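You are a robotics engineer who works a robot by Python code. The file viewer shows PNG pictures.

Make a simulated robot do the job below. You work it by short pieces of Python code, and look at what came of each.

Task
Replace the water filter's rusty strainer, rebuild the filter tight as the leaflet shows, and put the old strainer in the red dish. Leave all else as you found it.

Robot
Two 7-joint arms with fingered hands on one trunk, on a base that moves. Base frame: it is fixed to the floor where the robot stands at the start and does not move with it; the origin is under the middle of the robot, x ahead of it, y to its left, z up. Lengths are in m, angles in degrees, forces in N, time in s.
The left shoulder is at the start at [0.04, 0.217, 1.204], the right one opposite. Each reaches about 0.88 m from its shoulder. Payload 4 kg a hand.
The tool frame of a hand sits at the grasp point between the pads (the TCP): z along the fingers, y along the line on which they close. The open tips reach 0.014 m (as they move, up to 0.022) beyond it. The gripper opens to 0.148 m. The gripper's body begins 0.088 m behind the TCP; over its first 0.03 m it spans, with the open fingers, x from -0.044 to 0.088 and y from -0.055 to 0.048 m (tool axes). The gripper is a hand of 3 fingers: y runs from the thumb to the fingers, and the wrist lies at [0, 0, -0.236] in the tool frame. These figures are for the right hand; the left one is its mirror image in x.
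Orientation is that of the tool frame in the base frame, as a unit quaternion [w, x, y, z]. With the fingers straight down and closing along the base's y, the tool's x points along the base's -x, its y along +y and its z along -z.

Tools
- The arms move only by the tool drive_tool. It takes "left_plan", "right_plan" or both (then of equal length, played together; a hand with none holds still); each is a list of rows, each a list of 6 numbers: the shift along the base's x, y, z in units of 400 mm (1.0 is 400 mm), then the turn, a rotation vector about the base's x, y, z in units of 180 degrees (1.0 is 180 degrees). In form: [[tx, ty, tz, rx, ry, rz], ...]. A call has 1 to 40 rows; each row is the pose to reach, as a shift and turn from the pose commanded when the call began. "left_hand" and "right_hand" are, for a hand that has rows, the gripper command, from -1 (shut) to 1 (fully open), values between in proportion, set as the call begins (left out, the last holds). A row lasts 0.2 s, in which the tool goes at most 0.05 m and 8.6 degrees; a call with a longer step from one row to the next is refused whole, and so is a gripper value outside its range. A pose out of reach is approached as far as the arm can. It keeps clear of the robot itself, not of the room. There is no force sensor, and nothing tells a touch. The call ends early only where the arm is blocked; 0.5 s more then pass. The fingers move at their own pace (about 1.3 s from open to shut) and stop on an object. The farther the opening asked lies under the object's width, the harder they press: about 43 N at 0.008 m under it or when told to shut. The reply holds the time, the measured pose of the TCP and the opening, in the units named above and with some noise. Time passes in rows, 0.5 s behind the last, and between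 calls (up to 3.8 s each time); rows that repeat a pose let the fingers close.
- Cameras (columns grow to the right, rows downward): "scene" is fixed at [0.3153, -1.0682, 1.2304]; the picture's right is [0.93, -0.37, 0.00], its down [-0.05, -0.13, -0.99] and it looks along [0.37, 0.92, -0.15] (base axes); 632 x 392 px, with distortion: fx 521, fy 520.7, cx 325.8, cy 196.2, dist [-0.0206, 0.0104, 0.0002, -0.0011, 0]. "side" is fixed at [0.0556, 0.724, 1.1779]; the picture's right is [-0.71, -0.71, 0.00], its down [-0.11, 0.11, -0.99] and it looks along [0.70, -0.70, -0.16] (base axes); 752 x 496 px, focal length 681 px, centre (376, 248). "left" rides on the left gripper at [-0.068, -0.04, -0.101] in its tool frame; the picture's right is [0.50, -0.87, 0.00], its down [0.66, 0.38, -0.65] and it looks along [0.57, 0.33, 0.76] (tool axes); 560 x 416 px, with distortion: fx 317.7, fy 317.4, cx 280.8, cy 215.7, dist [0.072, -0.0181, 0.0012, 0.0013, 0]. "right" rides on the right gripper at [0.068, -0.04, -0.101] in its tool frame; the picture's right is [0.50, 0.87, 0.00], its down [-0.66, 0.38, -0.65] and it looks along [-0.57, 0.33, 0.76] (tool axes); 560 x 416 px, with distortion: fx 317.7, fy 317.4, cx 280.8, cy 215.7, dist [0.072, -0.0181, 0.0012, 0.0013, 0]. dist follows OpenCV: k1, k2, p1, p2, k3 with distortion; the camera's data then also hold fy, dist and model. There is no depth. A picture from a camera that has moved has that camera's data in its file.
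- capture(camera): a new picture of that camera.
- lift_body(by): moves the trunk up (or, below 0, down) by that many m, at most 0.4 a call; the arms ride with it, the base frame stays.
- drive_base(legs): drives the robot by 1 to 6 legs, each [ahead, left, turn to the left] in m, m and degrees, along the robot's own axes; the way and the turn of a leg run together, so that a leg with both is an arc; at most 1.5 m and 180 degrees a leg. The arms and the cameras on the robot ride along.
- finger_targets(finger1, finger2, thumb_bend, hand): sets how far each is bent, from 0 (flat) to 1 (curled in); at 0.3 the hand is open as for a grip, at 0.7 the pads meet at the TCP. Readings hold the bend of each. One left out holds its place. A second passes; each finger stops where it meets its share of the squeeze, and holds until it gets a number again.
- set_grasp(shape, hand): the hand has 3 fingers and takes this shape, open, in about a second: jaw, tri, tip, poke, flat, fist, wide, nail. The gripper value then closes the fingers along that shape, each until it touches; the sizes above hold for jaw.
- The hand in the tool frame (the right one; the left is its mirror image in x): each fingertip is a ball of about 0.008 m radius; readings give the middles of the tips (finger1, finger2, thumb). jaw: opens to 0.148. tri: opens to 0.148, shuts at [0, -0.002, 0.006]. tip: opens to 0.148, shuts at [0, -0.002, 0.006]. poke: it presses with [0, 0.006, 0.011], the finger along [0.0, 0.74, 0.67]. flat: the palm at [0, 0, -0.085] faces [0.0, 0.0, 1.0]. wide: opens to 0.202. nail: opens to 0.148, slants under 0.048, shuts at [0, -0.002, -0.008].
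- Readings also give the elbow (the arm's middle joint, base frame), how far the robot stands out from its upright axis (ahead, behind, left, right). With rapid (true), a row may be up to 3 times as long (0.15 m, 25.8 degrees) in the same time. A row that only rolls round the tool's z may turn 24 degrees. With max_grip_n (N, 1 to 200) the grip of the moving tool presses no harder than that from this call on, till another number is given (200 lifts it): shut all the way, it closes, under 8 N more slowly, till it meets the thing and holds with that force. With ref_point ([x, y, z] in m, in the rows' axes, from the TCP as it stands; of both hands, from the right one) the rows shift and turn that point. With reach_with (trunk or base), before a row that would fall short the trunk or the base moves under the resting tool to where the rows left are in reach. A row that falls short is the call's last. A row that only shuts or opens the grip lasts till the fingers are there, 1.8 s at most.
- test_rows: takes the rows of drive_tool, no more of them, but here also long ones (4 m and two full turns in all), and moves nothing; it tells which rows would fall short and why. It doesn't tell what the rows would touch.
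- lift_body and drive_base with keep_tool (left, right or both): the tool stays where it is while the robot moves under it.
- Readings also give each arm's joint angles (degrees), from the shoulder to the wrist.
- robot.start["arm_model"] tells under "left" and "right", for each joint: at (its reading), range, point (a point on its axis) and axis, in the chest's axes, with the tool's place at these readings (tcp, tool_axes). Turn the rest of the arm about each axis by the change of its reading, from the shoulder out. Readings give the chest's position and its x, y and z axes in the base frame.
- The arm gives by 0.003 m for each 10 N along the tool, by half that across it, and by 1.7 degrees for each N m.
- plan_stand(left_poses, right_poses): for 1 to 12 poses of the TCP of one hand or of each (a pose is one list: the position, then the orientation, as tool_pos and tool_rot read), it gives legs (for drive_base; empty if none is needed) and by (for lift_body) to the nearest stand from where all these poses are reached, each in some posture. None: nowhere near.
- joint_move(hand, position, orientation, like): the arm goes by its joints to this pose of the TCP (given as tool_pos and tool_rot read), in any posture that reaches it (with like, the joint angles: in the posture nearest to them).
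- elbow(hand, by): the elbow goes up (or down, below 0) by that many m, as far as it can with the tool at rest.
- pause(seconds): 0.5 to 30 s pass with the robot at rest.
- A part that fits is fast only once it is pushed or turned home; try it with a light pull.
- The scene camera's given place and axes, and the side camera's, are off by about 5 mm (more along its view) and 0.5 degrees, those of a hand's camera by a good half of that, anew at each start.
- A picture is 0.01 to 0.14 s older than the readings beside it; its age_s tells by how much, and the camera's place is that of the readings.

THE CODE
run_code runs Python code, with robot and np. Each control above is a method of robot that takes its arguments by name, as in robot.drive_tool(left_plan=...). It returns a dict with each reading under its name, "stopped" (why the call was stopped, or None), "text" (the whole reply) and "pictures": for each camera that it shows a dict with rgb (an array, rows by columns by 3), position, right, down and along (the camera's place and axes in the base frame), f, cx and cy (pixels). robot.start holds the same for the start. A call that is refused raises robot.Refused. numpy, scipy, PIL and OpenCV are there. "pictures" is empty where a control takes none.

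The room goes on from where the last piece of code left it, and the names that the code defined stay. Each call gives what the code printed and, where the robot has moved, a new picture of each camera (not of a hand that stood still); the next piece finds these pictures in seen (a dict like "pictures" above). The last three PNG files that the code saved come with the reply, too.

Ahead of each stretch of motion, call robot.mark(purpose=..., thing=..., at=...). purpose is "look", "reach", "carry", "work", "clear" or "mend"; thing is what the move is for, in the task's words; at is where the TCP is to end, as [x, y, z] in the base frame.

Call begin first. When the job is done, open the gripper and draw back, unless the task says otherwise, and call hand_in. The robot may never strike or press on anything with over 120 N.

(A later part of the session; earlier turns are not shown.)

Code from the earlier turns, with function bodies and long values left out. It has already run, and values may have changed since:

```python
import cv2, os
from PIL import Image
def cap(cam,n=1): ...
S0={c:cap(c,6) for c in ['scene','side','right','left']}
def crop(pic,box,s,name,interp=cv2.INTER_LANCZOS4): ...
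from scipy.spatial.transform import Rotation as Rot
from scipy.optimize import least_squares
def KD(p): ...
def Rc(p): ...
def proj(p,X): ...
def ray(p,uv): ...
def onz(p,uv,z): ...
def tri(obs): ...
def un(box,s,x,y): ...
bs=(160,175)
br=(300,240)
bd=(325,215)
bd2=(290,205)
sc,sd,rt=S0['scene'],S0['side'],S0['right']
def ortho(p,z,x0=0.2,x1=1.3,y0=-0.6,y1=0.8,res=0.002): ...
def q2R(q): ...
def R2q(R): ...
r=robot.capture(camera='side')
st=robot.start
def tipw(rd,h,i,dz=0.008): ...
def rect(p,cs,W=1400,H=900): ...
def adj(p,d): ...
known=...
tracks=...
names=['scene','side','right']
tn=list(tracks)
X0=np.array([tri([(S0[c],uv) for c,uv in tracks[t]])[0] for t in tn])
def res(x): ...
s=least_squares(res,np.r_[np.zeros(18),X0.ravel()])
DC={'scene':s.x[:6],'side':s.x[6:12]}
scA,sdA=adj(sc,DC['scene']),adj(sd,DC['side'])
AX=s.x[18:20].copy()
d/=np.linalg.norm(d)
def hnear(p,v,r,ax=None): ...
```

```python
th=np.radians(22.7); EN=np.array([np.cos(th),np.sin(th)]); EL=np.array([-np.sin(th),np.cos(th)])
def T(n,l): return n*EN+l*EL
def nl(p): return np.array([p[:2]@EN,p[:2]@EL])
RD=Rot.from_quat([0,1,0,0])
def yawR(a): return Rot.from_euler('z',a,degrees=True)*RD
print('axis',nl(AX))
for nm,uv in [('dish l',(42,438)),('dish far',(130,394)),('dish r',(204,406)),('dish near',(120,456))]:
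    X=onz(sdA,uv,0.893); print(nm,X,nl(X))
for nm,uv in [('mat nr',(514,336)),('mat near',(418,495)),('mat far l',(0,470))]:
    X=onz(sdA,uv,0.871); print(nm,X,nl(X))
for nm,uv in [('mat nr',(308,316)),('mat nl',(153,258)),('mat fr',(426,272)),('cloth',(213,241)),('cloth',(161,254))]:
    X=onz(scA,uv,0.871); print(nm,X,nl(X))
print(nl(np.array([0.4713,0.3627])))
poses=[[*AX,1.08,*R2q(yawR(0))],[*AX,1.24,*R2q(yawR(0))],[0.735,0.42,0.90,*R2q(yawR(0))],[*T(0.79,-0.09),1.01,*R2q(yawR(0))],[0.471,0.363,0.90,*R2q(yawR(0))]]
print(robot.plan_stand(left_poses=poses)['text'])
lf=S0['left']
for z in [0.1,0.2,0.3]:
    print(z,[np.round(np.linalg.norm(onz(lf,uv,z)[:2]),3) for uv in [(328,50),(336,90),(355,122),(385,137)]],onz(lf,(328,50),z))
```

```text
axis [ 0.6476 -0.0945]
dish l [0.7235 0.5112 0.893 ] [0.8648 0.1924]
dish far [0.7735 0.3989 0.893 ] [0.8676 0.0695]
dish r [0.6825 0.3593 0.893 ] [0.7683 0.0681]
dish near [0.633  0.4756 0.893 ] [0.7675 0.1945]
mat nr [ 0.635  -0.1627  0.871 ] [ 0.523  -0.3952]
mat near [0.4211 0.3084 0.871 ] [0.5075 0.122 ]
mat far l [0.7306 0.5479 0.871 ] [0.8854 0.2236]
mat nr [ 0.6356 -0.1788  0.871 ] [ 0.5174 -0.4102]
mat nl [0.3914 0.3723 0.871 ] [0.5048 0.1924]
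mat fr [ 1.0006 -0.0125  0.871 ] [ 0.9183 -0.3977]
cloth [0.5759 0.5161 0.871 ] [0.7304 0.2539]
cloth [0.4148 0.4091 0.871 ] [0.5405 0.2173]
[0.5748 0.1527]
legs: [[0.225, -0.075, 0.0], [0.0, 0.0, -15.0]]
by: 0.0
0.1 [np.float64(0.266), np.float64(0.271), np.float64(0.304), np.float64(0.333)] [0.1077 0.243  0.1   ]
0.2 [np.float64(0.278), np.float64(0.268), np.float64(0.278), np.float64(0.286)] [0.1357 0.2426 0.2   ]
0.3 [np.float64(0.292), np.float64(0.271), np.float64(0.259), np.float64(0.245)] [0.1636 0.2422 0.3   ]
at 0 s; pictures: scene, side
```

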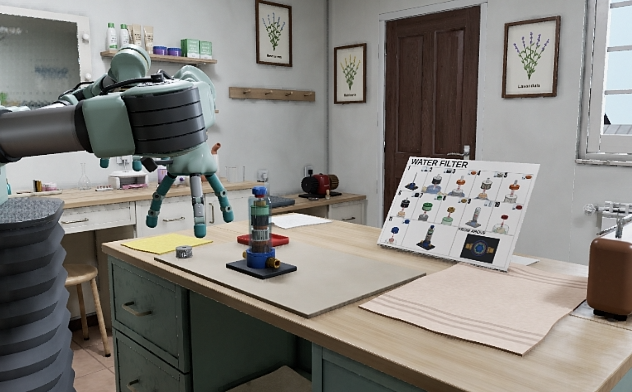

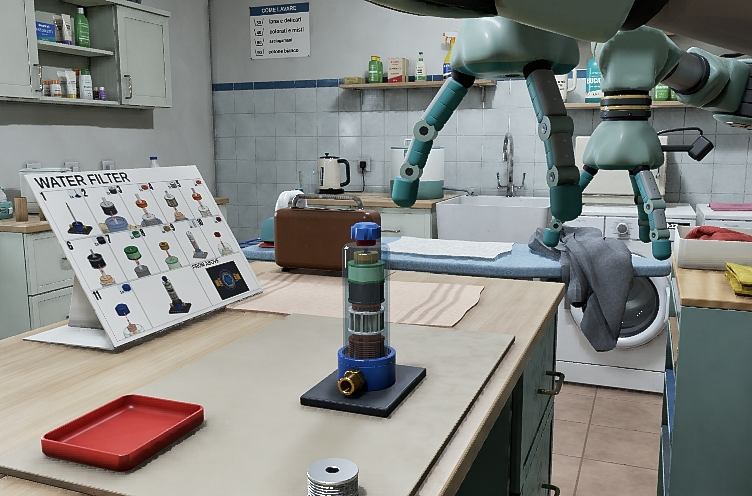

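```python
robot.mark(purpose="reach",thing="water filter",at=[0.486,0.279,1.136])
r=robot.drive_base(legs=[[0.13,0,0]],keep_tool='right')
print(r['text'])
```

```text
t: 3.3
left_tool_pos: [0.4821, 0.2789, 1.1373]
left_tool_rot: [-0.001, 0.001, 1.0, -0.002]
left_finger_gap: 0.148
left_shape: jaw
left_bend: [0.3, 0.3, 0.3]
left_fingertips: [[-0.0714, 0.0408, 0.0063], [0.0716, 0.0401, 0.0057], [0.0006, -0.0822, 0.0057]]
left_joint angles: [109.9, 59.5, -78.6, 124.7, -115.7, 136.1, -71.1]
left_elbow: [0.3624, 0.5149, 1.2819]
right_tool_pos: [0.4374, -0.0977, 1.0516]
right_tool_rot: [0.0, 0.003, 1.0, 0.0]
right_finger_gap: 0.1479
right_shape: jaw
right_bend: [0.3, 0.3, 0.3]
right_fingertips: [[0.0712, 0.0414, 0.0064], [-0.0711, 0.0408, 0.0059], [0.0006, -0.0828, 0.0063]]
right_joint angles: [91.6, 27.4, -71.3, 136.5, -120.4, 127.9, 155.4]
right_elbow: [0.4992, -0.361, 1.2251]
trunk travel left (down, up): [-0.375, 0.131]
robot x, y, heading: [0.1264, -0.0004, -0.2]
stands out: [0.45, 0.276, 0.586, 0.429]
chest position: [0.131, 0.0001, 1.2034]
chest axes: [[1.0, -0.0031, -0.0035], [0.0031, 1.0, -0.0009], [0.0035, 0.0009, 1.0]]
at 3 s; pictures: scene, right, left, side
```

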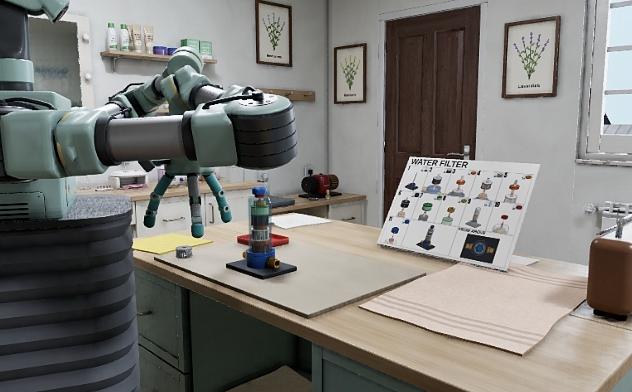

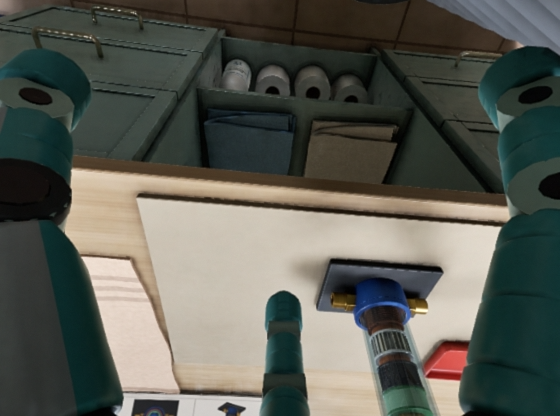

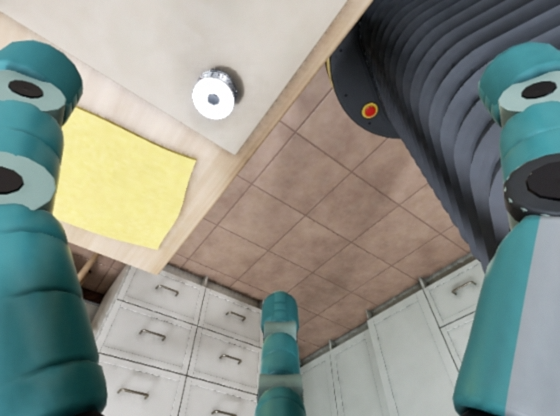

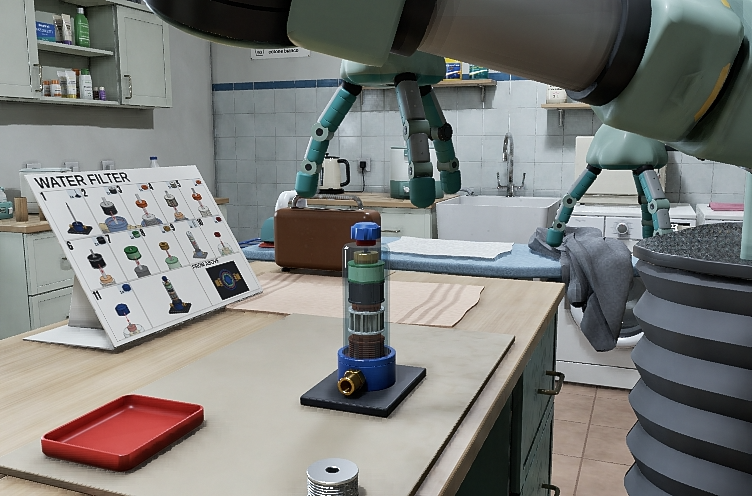

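```python
last=r
LOG=[]   # pictures with the readings beside them
def snap(tag,cams=('scene','side','left'),n=3):
    d={c:cap(c,n if c in('left','right') else 2) for c in cams}; d['rd']=last; d['tag']=tag; LOG.append(d); return d
snap('after_drive',('scene','side','left','right'))
CMD={h:[np.array(r[h+'_tool_pos']),q2R(r[h+'_tool_rot'])] for h in('left','right')}
AM=robot.start['arm_model']
def fk(h,q):
    m=AM[h]; R=Rot.identity(); t=np.zeros(3)
    for a0,a,p,ax in zip(m['at'],q,m['point'],m['axis']):
        Rj=Rot.from_rotvec(np.array(ax)/np.linalg.norm(ax)*np.radians(a-a0)); p=np.array(p)
        t=t+R.apply(p-Rj.apply(p)); R=R*Rj
    return t+R.apply(m['tcp']),R*Rot.from_matrix(np.array(m['tool_axes']).T)
def ik(h,p,R,q0=None,rd=None):
    rd=rd or last; q0=np.array(rd[h+'_joint angles'] if q0 is None else q0)
    C=Rot.from_matrix(np.array(rd['chest axes']).T); pc=C.inv().apply(np.array(p)-rd['chest position']); Rc_=C.inv()*R
    def f(q):
        a,b=fk(h,q); return np.r_[(a-pc)*1000,(b*Rc_.inv()).as_rotvec()*300,(q-q0)*0.01*np.array([1,1,1,1,1,1,.1])]
    s=least_squares(f,q0); return np.round(s.x,1),round(float(np.abs(s.fun[:6]).max()),2)
def rows_of(h,poses):
    p0,R0=CMD[h]
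    return [[float(x) for x in np.r_[(np.array(p)-p0)/0.4,(R*R0.inv()).as_rotvec()/np.pi]] for p,R in poses]
def gv(gap): return float(np.clip(gap/0.148*2-1,-1,1))
def show(r,h='left'):
    p=np.array(r[h+'_tool_pos']); R=q2R(r[h+'_tool_rot'])
    print('t',r['t'],'stop',r['stopped'],'pos',p,'err mm',np.round((p-CMD[h][0])*1000,1),'rot err',np.round(np.degrees((R*CMD[h][1].inv()).as_rotvec()),1),'gap',r[h+'_finger_gap'],'bend',r[h+'_bend'])
    print('  q',r[h+'_joint angles'],'tips',r[h+'_fingertips'])
def play(poses,gap=None,force=None,h='left',quiet=False,**kw):
    global last
    a={h+'_plan':rows_of(h,poses)}
    if gap is not None: a[h+'_hand']=gv(gap)
    if force is not None: a['max_grip_n']=force
    r=robot.drive_tool(**a,**kw); last=r
    CMD[h]=[np.array(poses[-1][0],float),poses[-1][1]]
    if r['stopped']: print(r['text'])
    if not quiet: show(r,h)
    return r
for a in [0,-60,-90,-110]:
    print(a,ik('left',[*AX,1.115],yawR(a)))
ps=[(CMD['left'][0]+(np.r_[AX,1.115]-CMD['left'][0])*s,yawR(-90*s)) for s in np.linspace(0,1,13)[1:]]
print(robot.test_rows(left_plan=rows_of('left',ps)))
L=LOG[-1]['left']; crop(L,(170,50,270,140),8,'a.png')
print('new strainer by left cam',onz(L,(213.5,98.5),0.8968))
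```

```text
0 (array([ 103.8,   32.7,  -84.4,   92.4, -123.5,  128.3,  -74.1]), 0.0)
-60 (array([ 103.9,   32.7,  -84.5,   92.4, -123.4,  128.3, -134.1]), 0.0)
-90 (array([ 103.9,   32.7,  -84.5,   92.4, -123.3,  128.2, -164.1]), 0.0)
-110 (array([ 103.9,   32.7,  -84.5,   92.4, -123.3,  128.2, -184.1]), 0.0)
{'stopped': None, 'text': 'every row is in reach\nleft fingertips at the last pose, as now bent (base frame): [[0.675, 0.091, 1.11], [0.675, 0.233, 1.11], [0.552, 0.162, 1.11]]', 'every row is in reach': '', 'left fingertips at the last pose, as now bent (base frame)': [[0.675, 0.091, 1.11], [0.675, 0.233, 1.11], [0.552, 0.162, 1.11]], 'pictures': {}}
new strainer by left cam [0.4767 0.365  0.8968]
at 3 s; pictures: scene, side, a.png
```

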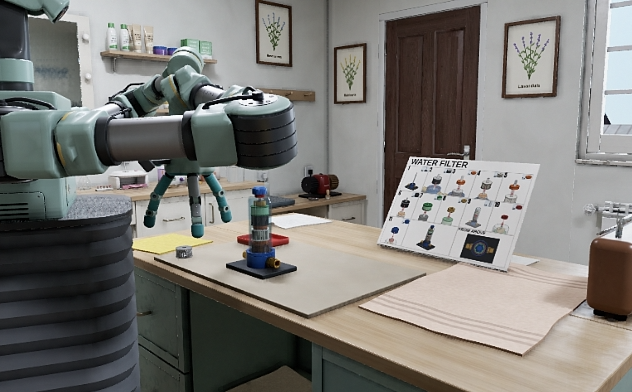

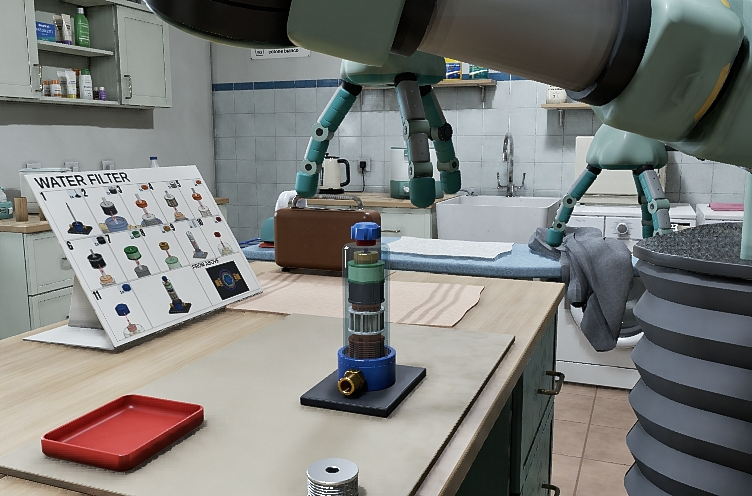

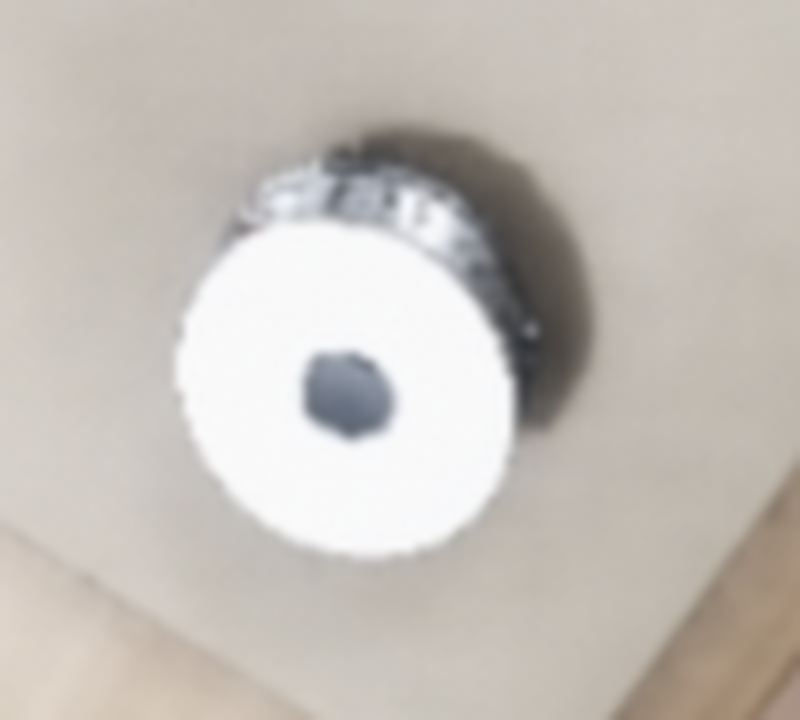

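```python
from scipy.spatial.transform import Slerp
def path(wps,h='left',v=0.04,w=8.0,acc=0.014,blend=0.025,start=None,vend=None):
    """wps: list of (p,R); rounded corners, eased speed; returns poses, one per row"""
    P0=start or CMD[h]
    pts=[np.array(P0[0],float)]+[np.array(p,float) for p,_ in wps]; Rs=[P0[1]]+[R for _,R in wps]
    k=v/np.radians(w)
    seg=[max(np.linalg.norm(pts[i+1]-pts[i]),k*(Rs[i+1]*Rs[i].inv()).magnitude(),1e-6) for i in range(len(wps))]
    S=np.r_[0,np.cumsum(seg)]; pts=np.array(pts)
    sl=Slerp(S,Rot.concatenate(Rs))
    def pos(s): return np.array([np.interp(s,S,pts[:,j]) for j in range(3)])
    def at(s):
        p=pos(s)
        for i in range(1,len(S)-1):
            b=min(blend,seg[i-1]*0.45,seg[i]*0.45)
            if abs(s-S[i])<b:
                u=(s-S[i]+b)/(2*b); p=(1-u)**2*pos(S[i]-b)+2*u*(1-u)*pts[i]+u*u*pos(S[i]+b)
        return p,sl(min(s,S[-1]))
    n=1
    while True:
        i=np.arange(n); st_=np.minimum(v,np.minimum(acc*(i+0.7),(vend or acc)*(n-i-0.3)))
        if st_.sum()>=S[-1]: break
        n+=1
    ss=np.cumsum(st_)*S[-1]/st_.sum()
    return [at(s) for s in ss]
def go(wps,gap=None,force=None,h='left',quiet=False,**kw):
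    ps=path(wps,h=h,**kw)
    while len(ps)>40:
        play(ps[:30],gap,force,h,True); ps=ps[30:]
    return play(ps,gap,force,h,quiet)
robot.mark(purpose="reach",thing="blue knob of the water filter",at=[*AX,1.08])
r=go([([*AX,1.118],yawR(-85))],gap=0.060)
d=snap('hover_knob')
crop(d['side'],(310,130,430,300),6,'a.png'); crop(d['scene'],(220,130,300,230),8,'b.png'); crop(d['left'],(0,0,560,416),2,'c.png')
```

```text
t 7.4 stop None pos [0.6359 0.1619 1.1181] err mm [ 2.  -0.8  0.1] rot err [-0.   0.  -0.1] gap 0.0601 bend [0.54, 0.54, 0.54]
  q [110.9, 32.9, -94.1, 93.4, -112.2, 118.3, -153.9] tips [[-0.0337, 0.0193, 0.0063], [0.0333, 0.0184, 0.006], [0.0006, -0.0379, 0.0054]]
at 7 s; pictures: scene, left, side, a.png, b.png, c.png
```

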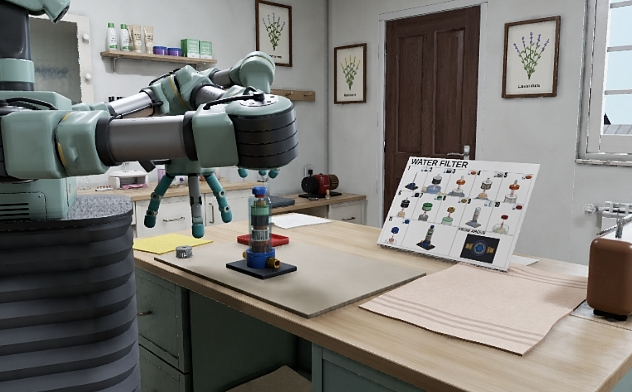

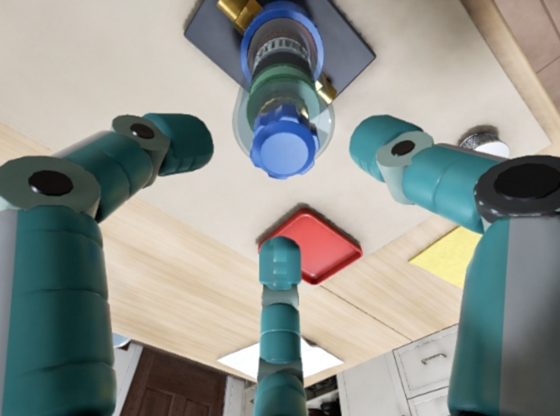

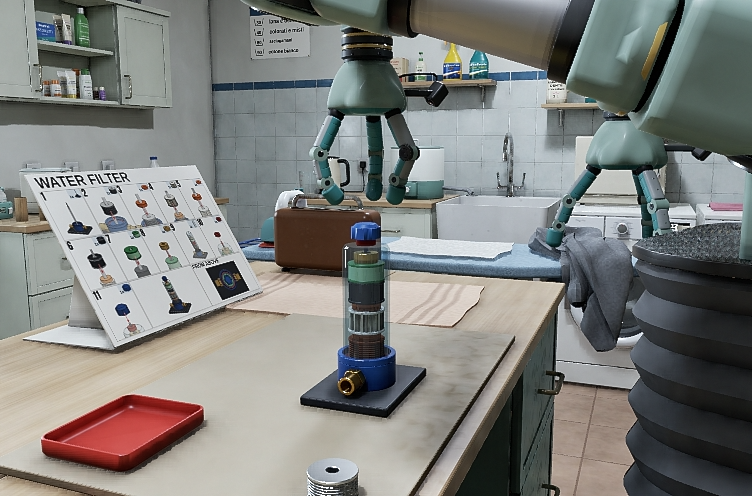

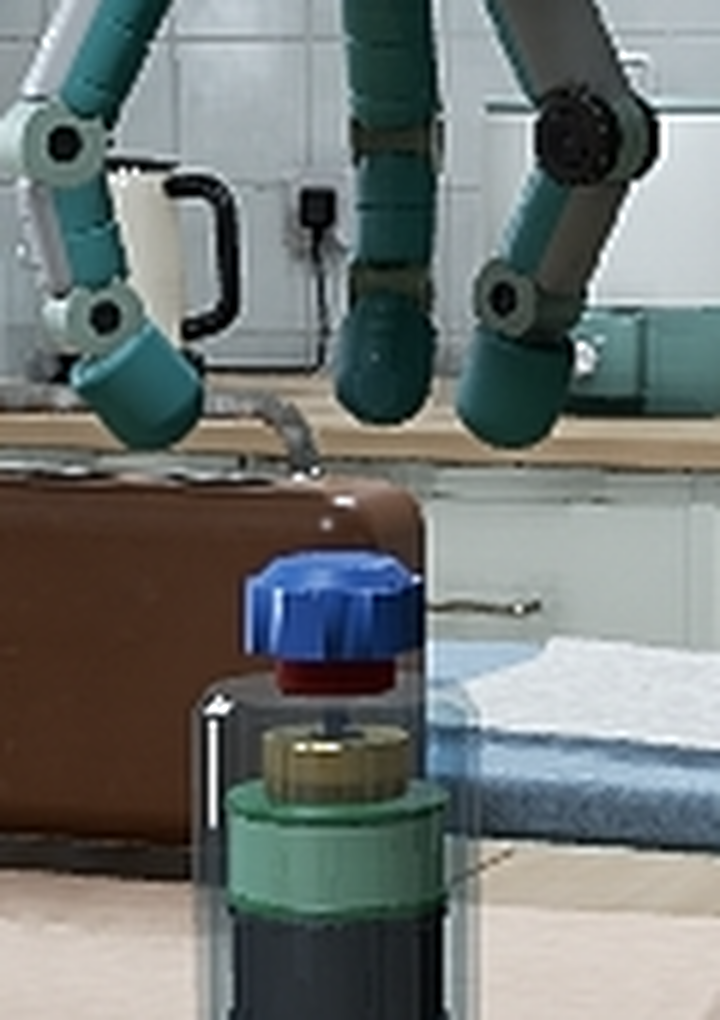

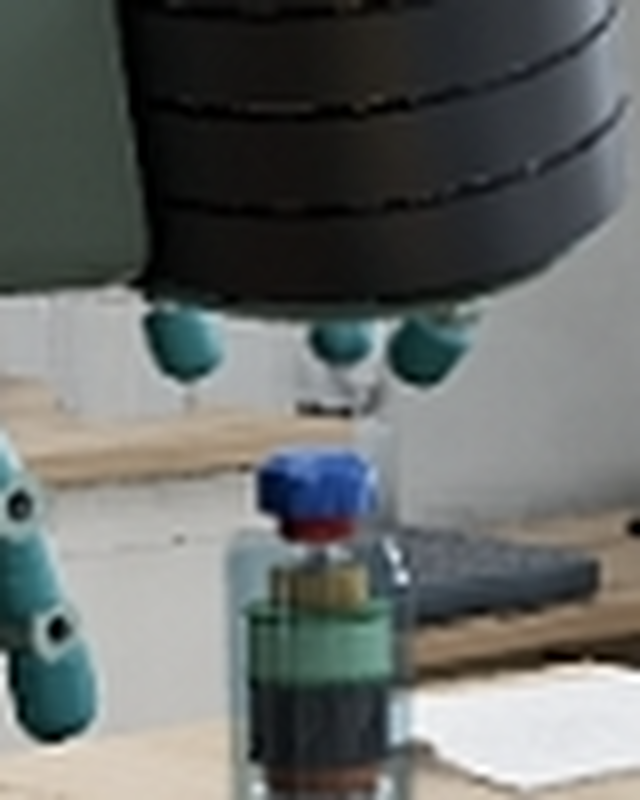

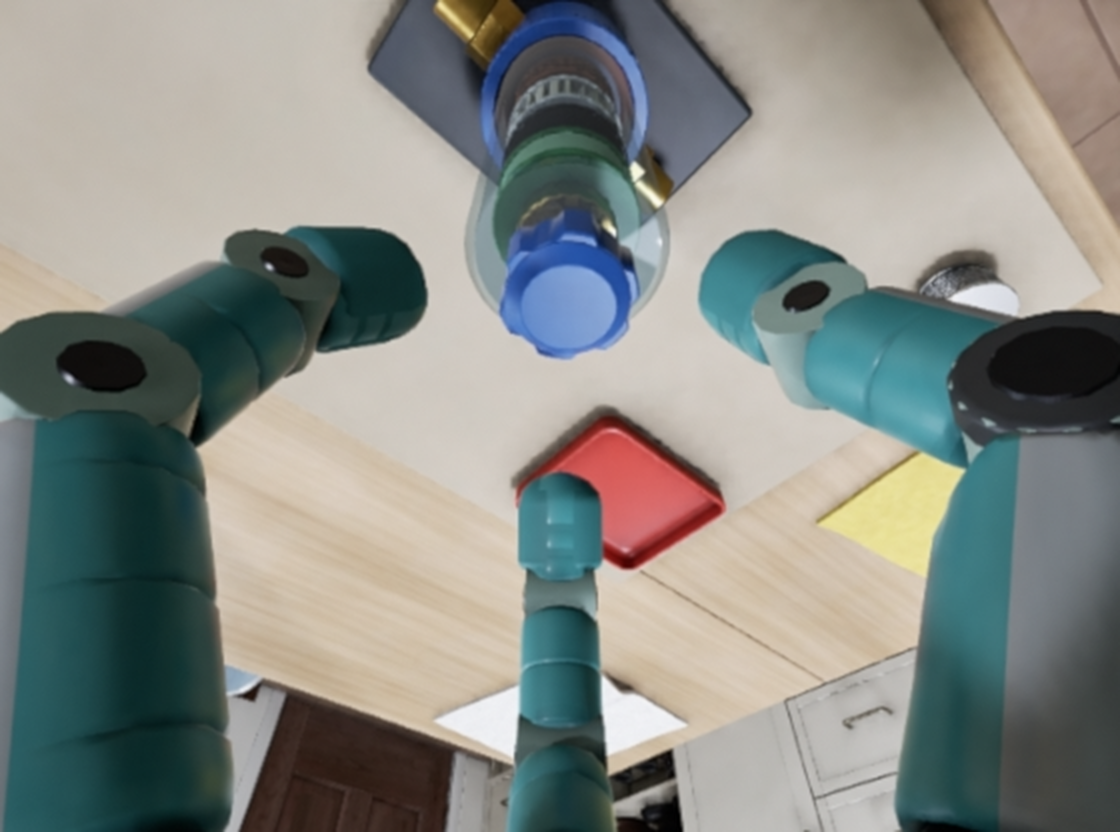

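```python
def adjc(p,d):  # adjustment in the camera's own frame
    q=dict(p); M=Rc(p); q['position']=np.array(p['position'])+M.T@d[:3]
    M2=Rot.from_rotvec(d[3:]).as_matrix().T@M; q['right'],q['down'],q['along']=M2; return q
PIC={'scene':S0['scene'],'side':S0['side'],'right':S0['right'],'l0':S0['left'],'l1':LOG[0]['left'],'l2':LOG[1]['left']}
rd=LOG[1]['rd']
for i in range(3):
    X=tipw(rd,'left',i,0); print(i,X,'side',(proj(sdA,X)[0]-[310,130]+.5)*6,'scene',(proj(scA,X)[0]-[220,130]+.5)*8,'left',(proj(PIC['l2'],X)[0]+.5)*2)
print('knob by left',onz(PIC['l2'],un((0,0),2,569,306),1.0775))
print('c1',onz(PIC['l2'],un((0,0),2,751,115),0.881),'c3',onz(PIC['l2'],un((0,0),2,369,68),0.881))
```

```text
0 [0.658  0.13   1.1118] side [365.5961 374.7231] scene [423.2472 350.6717] left [384.3244 295.5656]
1 [0.6514 0.1967 1.1121] side [145.2327 393.7762] scene [343.4964 331.0018] left [564.9134 504.8076]
2 [0.5981 0.1592 1.1127] side [477.8292 393.9827] scene [201.9961 346.1177] left [738.3724 303.624 ]
knob by left [0.6352 0.1646 1.0775]
c1 [0.5572 0.2099 0.881 ] c3 [0.7131 0.1155 0.881 ]
at 7 s; pictures: none, as the robot has not moved
```

```python
def sync(h='left',g=1.0):
    CMD[h][0]=CMD[h][0]+g*(np.array(last[h+'_tool_pos'])-CMD[h][0])
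def centre(rd=None,h='left'):
    rd=rd or last; t=np.array(rd[h+'_fingertips'])
    A=2*(t[1:,:2]-t[0,:2]); b=(t[1:,:2]**2).sum(1)-(t[0,:2]**2).sum()
    c=np.linalg.solve(A,b); rr=np.linalg.norm(t[0,:2]-c); c=np.r_[c,t[:,2].mean()]
    w=np.array(rd[h+'_tool_pos'])+q2R(rd[h+'_tool_rot']).apply(c)
    print('  centre tool mm',np.round(c*1000,1),'R mm',round((rr-0.008)*1000,1),'world',w); return c,w
def grip(gap,force=None,h='left',n=1):
    return play([tuple(CMD[h])]*n,gap=gap,force=force,h=h)
sync()
AX=np.array([0.636,0.1645])
r=go([([*AX,1.0735],yawR(-90))],v=0.02)
r=grip(0,40); centre()
d=snap('grip_knob')
crop(d['side'],(310,170,430,340),6,'a.png'); crop(d['left'],(140,0,420,260),4,'c.png')
```

```text
t 8.6 stop None pos [0.6335 0.1666 1.0741] err mm [-2.5  2.1  0.6] rot err [-0.2 -0.3 -0.2] gap 0.0601 bend [0.54, 0.54, 0.54]
  q [105.3, 34.9, -93.4, 97.4, -115.0, 114.3, -155.2] tips [[-0.0337, 0.0193, 0.0063], [0.0333, 0.0184, 0.006], [0.0006, -0.0379, 0.0054]]
t 11.0 stop None pos [0.6326 0.1661 1.0738] err mm [-3.4  1.6  0.3] rot err [-0.2 -0.1 -0.1] gap 0.0302 bend [0.62, 0.63, 0.62]
  q [105.2, 34.8, -93.5, 97.2, -115.0, 114.3, -155.3] tips [[-0.0199, 0.013, 0.0041], [0.0186, 0.0115, 0.0052], [0.0002, -0.0206, 0.0041]]
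  centre tool mm [-1.1  1.5  4.5] R mm 14.1 world [0.6341 0.165  1.0693]
at 11 s; pictures: scene, left, side, a.png, c.png
```

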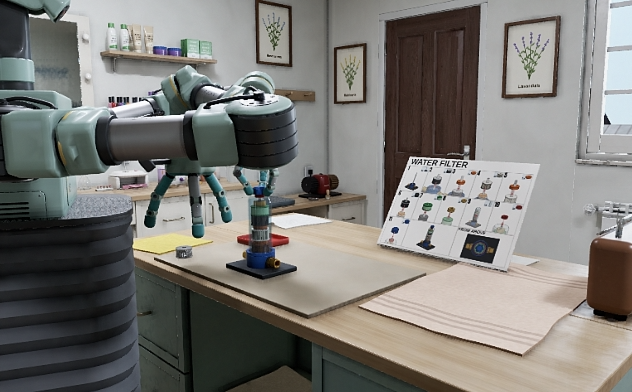

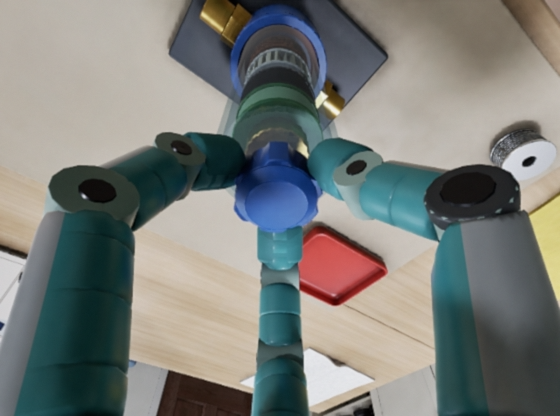

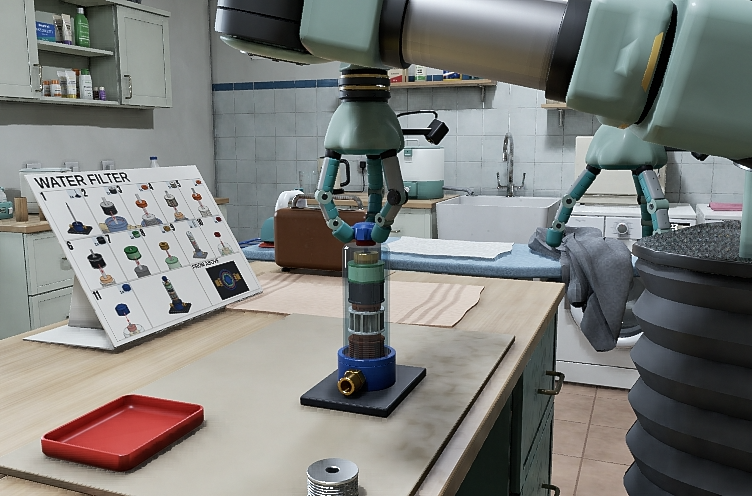

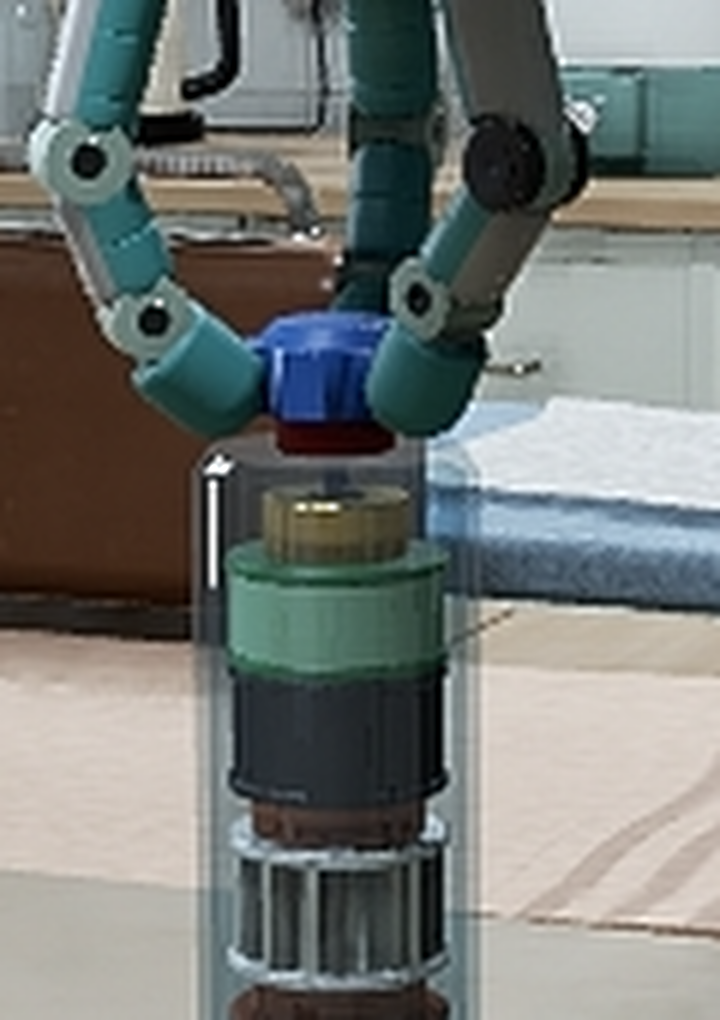

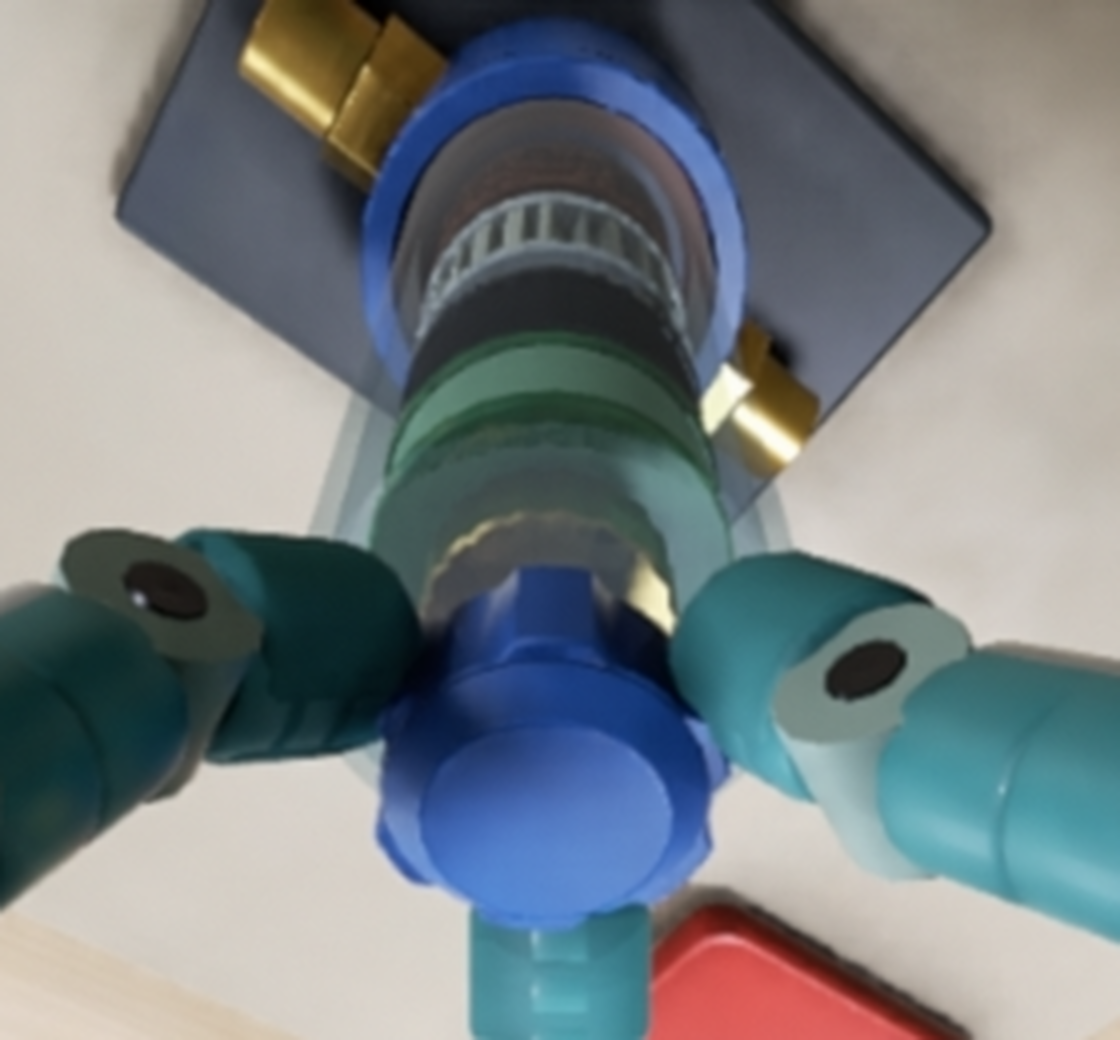

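```python
CMD['left'][0]=CMD['left'][0]-np.array([0.002,-0.0008,0.0001])   # the earlier offset was only a transient
AX=CMD['left'][0][:2].copy(); print(AX)
YAW=-90
def roll(dyaw,dz=0,step=20,h='left',gap=None,force=None,first=8,quiet=False,xy=None):
    global YAW
    n=1
    while True:
        i=np.arange(n); st_=np.minimum(step,np.minimum(first*(i+1),first*(n-i)))
        if st_.sum()>=abs(dyaw): break
        n+=1
    ss=np.cumsum(st_)/st_.sum(); p0,R0=CMD[h]
    dp=np.r_[(np.array(xy)-p0[:2]) if xy is not None else [0,0],dz]
    ps=[(p0+dp*s,Rot.from_euler('z',dyaw*s,degrees=True)*R0) for s in ss]
    YAW+=dyaw
    return play(ps,gap,force,h,quiet)
robot.mark(purpose="work",thing="blue knob of the water filter",at=[*AX,1.074])
r=roll(16,0,first=4); centre()
d=snap('turn1')
def pair(a,b,box,s,name):
    x0,y0,x1,y1=box
    im=np.hstack([cv2.resize(np.ascontiguousarray(p['rgb'][y0:y1,x0:x1]),None,fx=s,fy=s,interpolation=cv2.INTER_LANCZOS4) for p in (a,b)])
    Image.fromarray(im).save(name)
pair(LOG[-2]['side'],d['side'],(290,200,440,425),4,'a.png'); pair(LOG[-2]['left'],d['left'],(160,0,400,260),3,'c.png')
```

```text
[0.634  0.1653]
t 12.0 stop None pos [0.6321 0.1657 1.0736] err mm [-1.9  0.4  0.2] rot err [-0.1 -0.1  0.1] gap 0.0304 bend [0.62, 0.64, 0.62]
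  q [104.4, 34.7, -92.1, 97.4, -116.5, 115.8, -139.3] tips [[-0.0199, 0.013, 0.0041], [0.0181, 0.0101, 0.0045], [0.0004, -0.0205, 0.0052]]
  centre tool mm [-1.7  1.1  4.6] R mm 13.7 world [0.6337 0.1644 1.069 ]
at 12 s; pictures: scene, left, side, a.png, c.png
```

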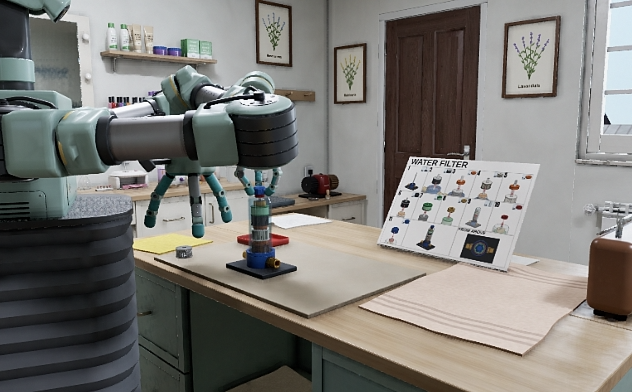

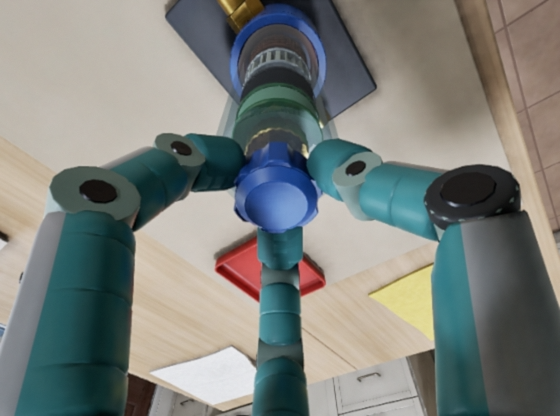

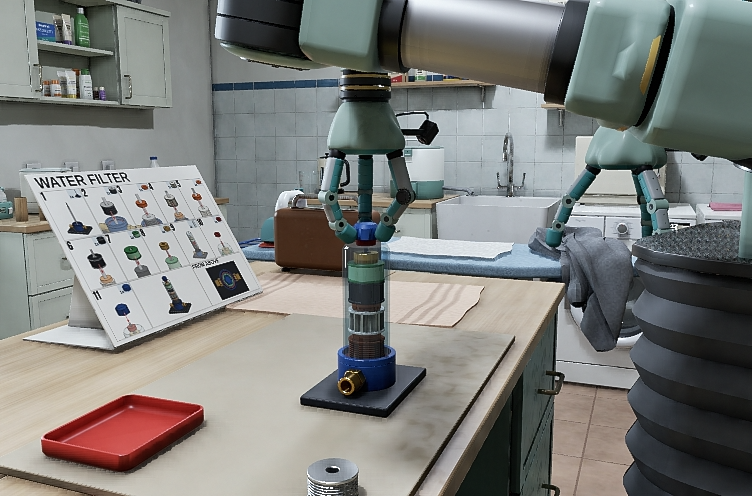

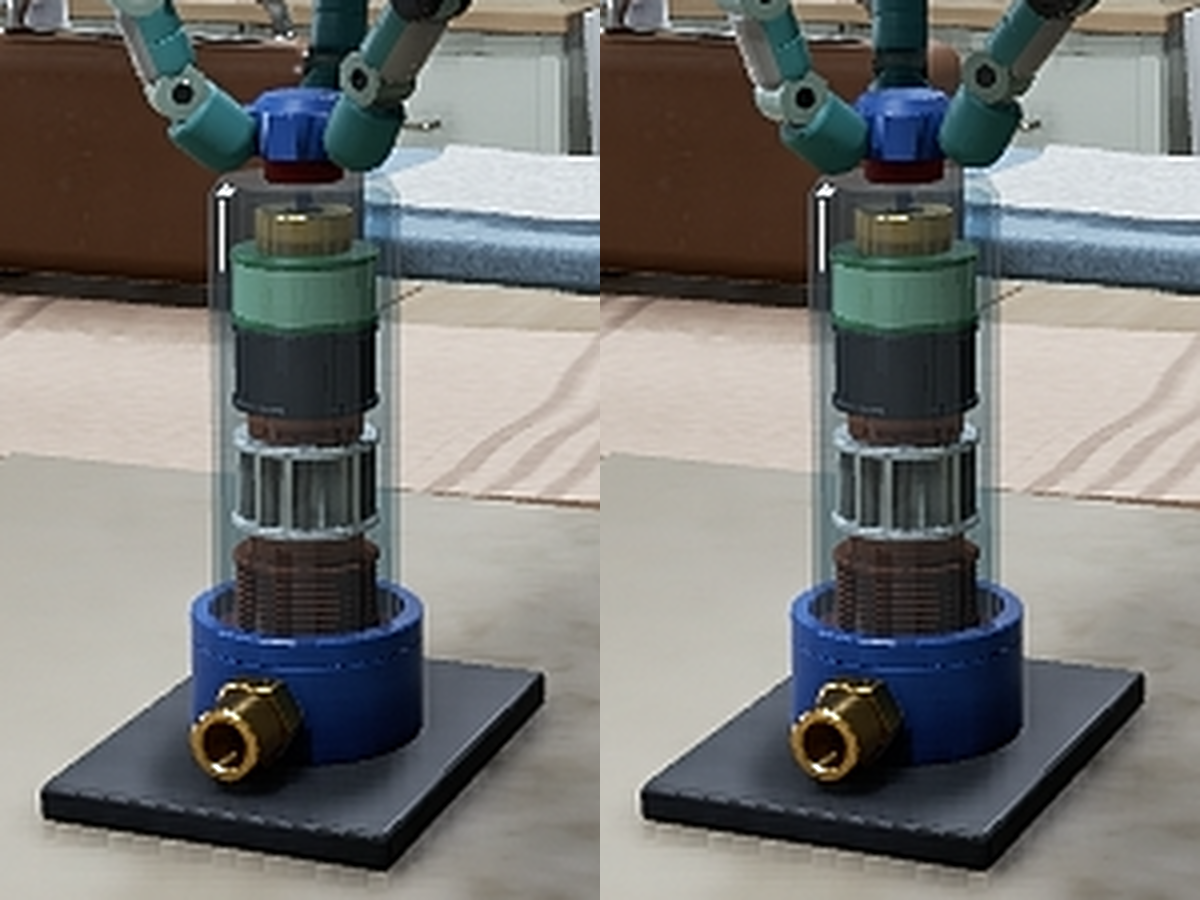

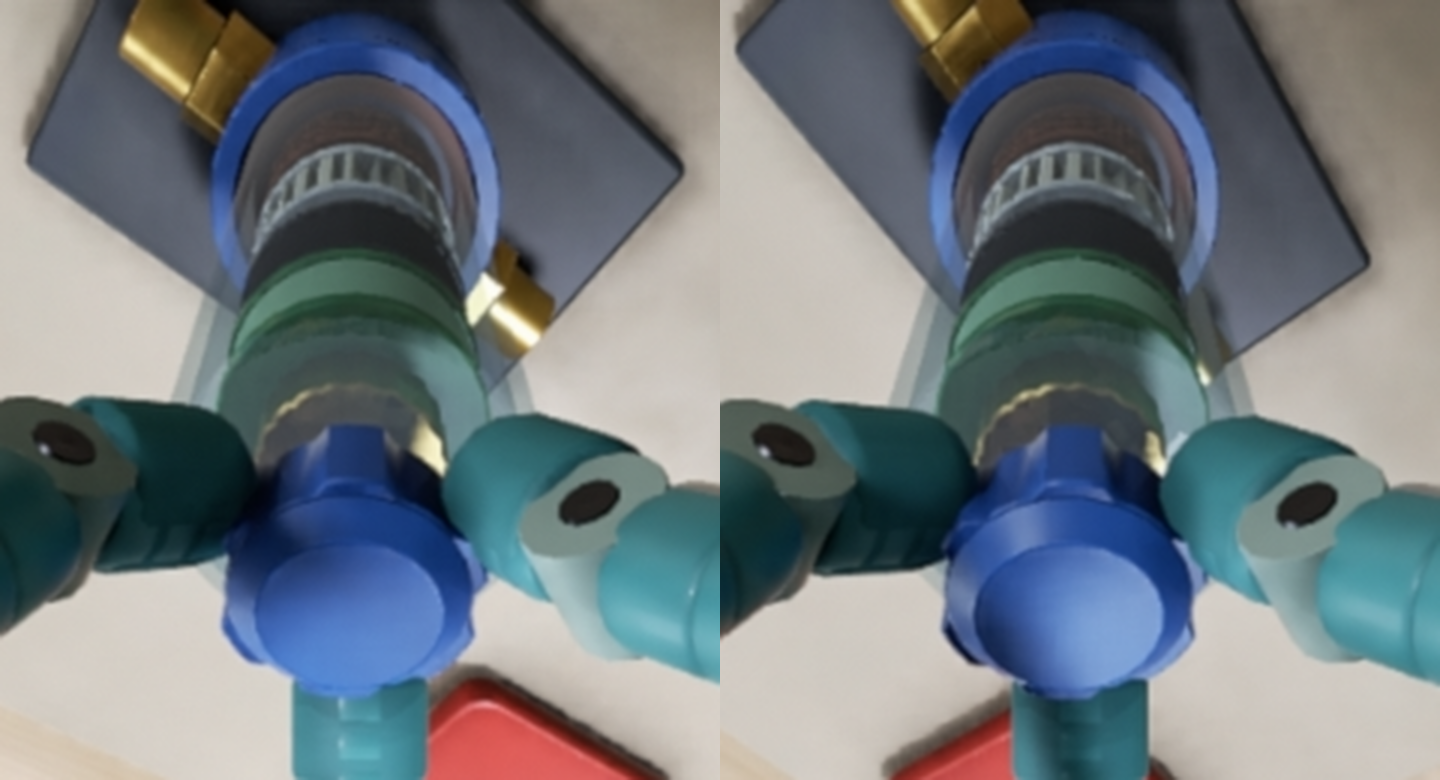

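```python
r=roll(164,0.0012,step=22,first=11); centre()
d=snap('turn2')
pair(LOG[-2]['side'],d['side'],(330,200,400,290),9,'a.png'); pair(LOG[-2]['left'],d['left'],(160,0,400,260),3,'c.png')
```

```text
t 14.3 stop None pos [0.6351 0.1638 1.0736] err mm [ 1.1 -1.5 -1. ] rot err [ 0.1  0.4 -0. ] gap 0.0306 bend [0.62, 0.64, 0.62]
  q [92.7, 33.0, -74.3, 96.5, -136.8, 136.3, 13.4] tips [[-0.0209, 0.0122, 0.0049], [0.0164, 0.0119, 0.0052], [0.0004, -0.0205, 0.0052]]
  centre tool mm [-2.3  1.   5.1] R mm 13.7 world [0.6341 0.1661 1.0685]
at 14 s; pictures: scene, left, side, a.png, c.png
```

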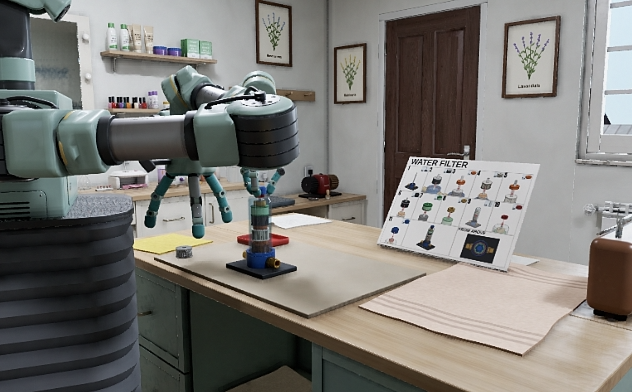

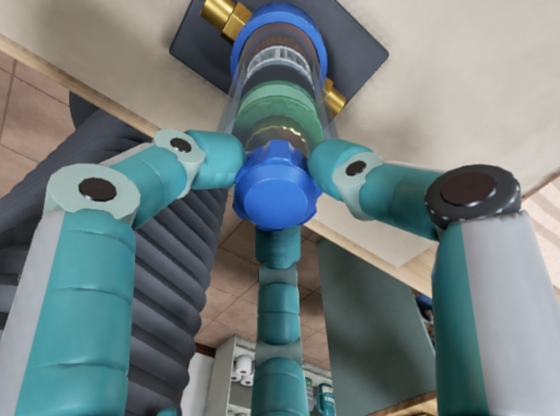

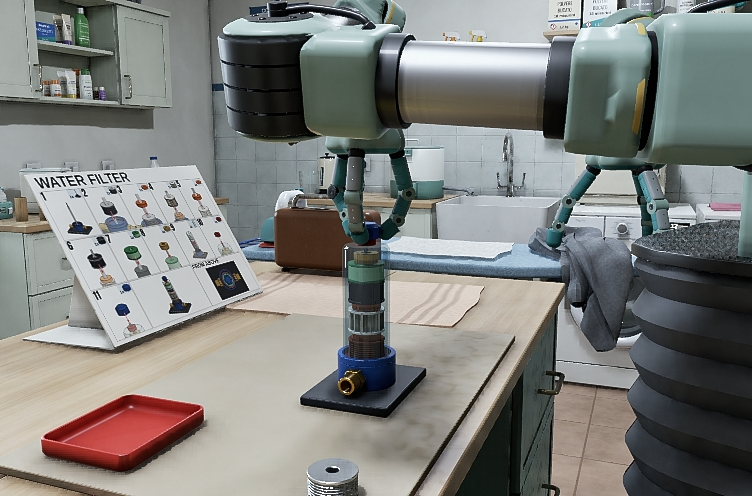

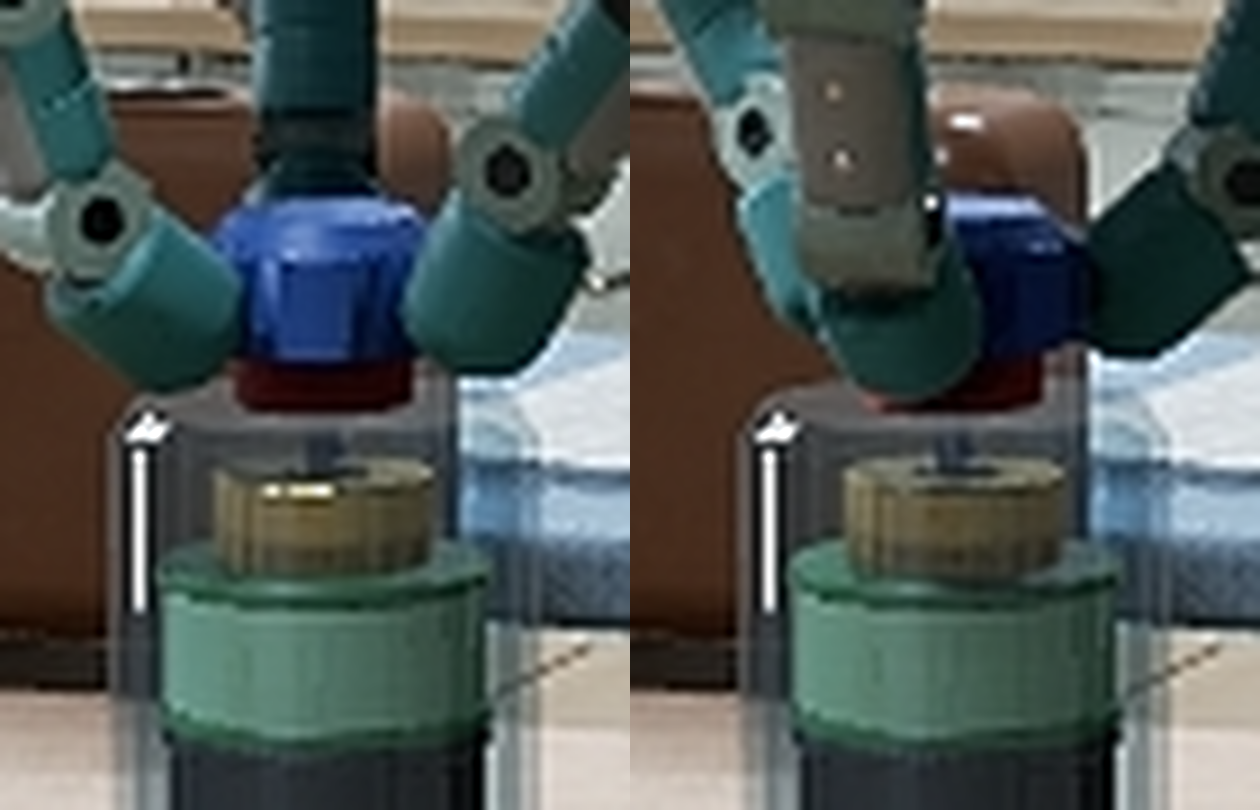

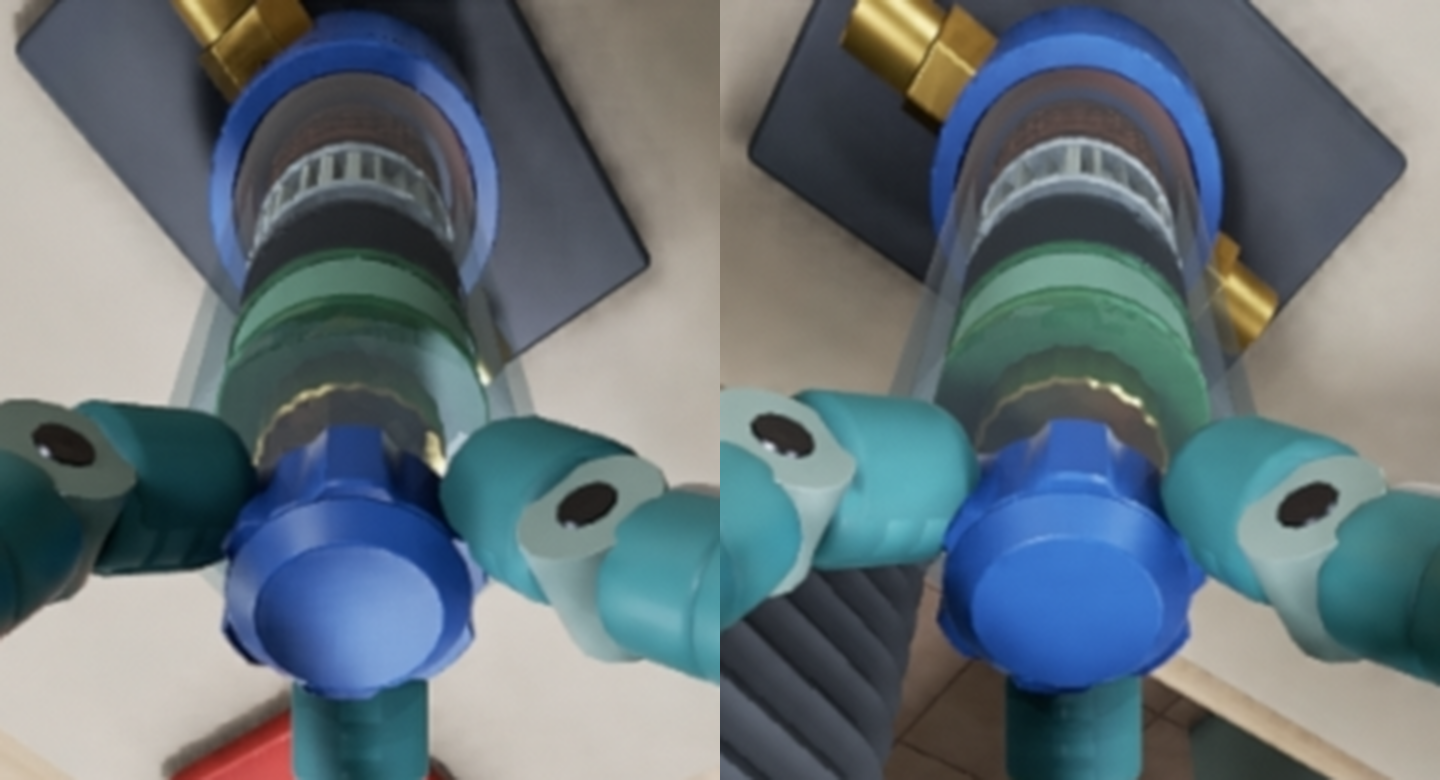

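```python
r=roll(148,0.0008,step=23,first=12); centre()
d=snap('turn3')
pair(LOG[-4]['side'],d['side'],(330,200,400,290),9,'a.png'); pair(LOG[-2]['left'],d['left'],(160,0,400,260),3,'c.png')
```

```text
t 16.3 stop None pos [0.6353 0.1678 1.0733] err mm [ 1.3  2.5 -2.1] rot err [ 0.  -0.   0.3] gap 0.0306 bend [0.62, 0.64, 0.62]
  q [90.2, 32.7, -69.6, 96.9, -143.4, 142.5, 157.3] tips [[-0.0194, 0.0114, 0.0052], [0.0164, 0.0119, 0.0052], [0.0002, -0.0213, 0.0048]]
  centre tool mm [-1.3  0.   5.1] R mm 13.4 world [0.6346 0.1667 1.0682]
at 16 s; pictures: scene, left, side, a.png, c.png
```

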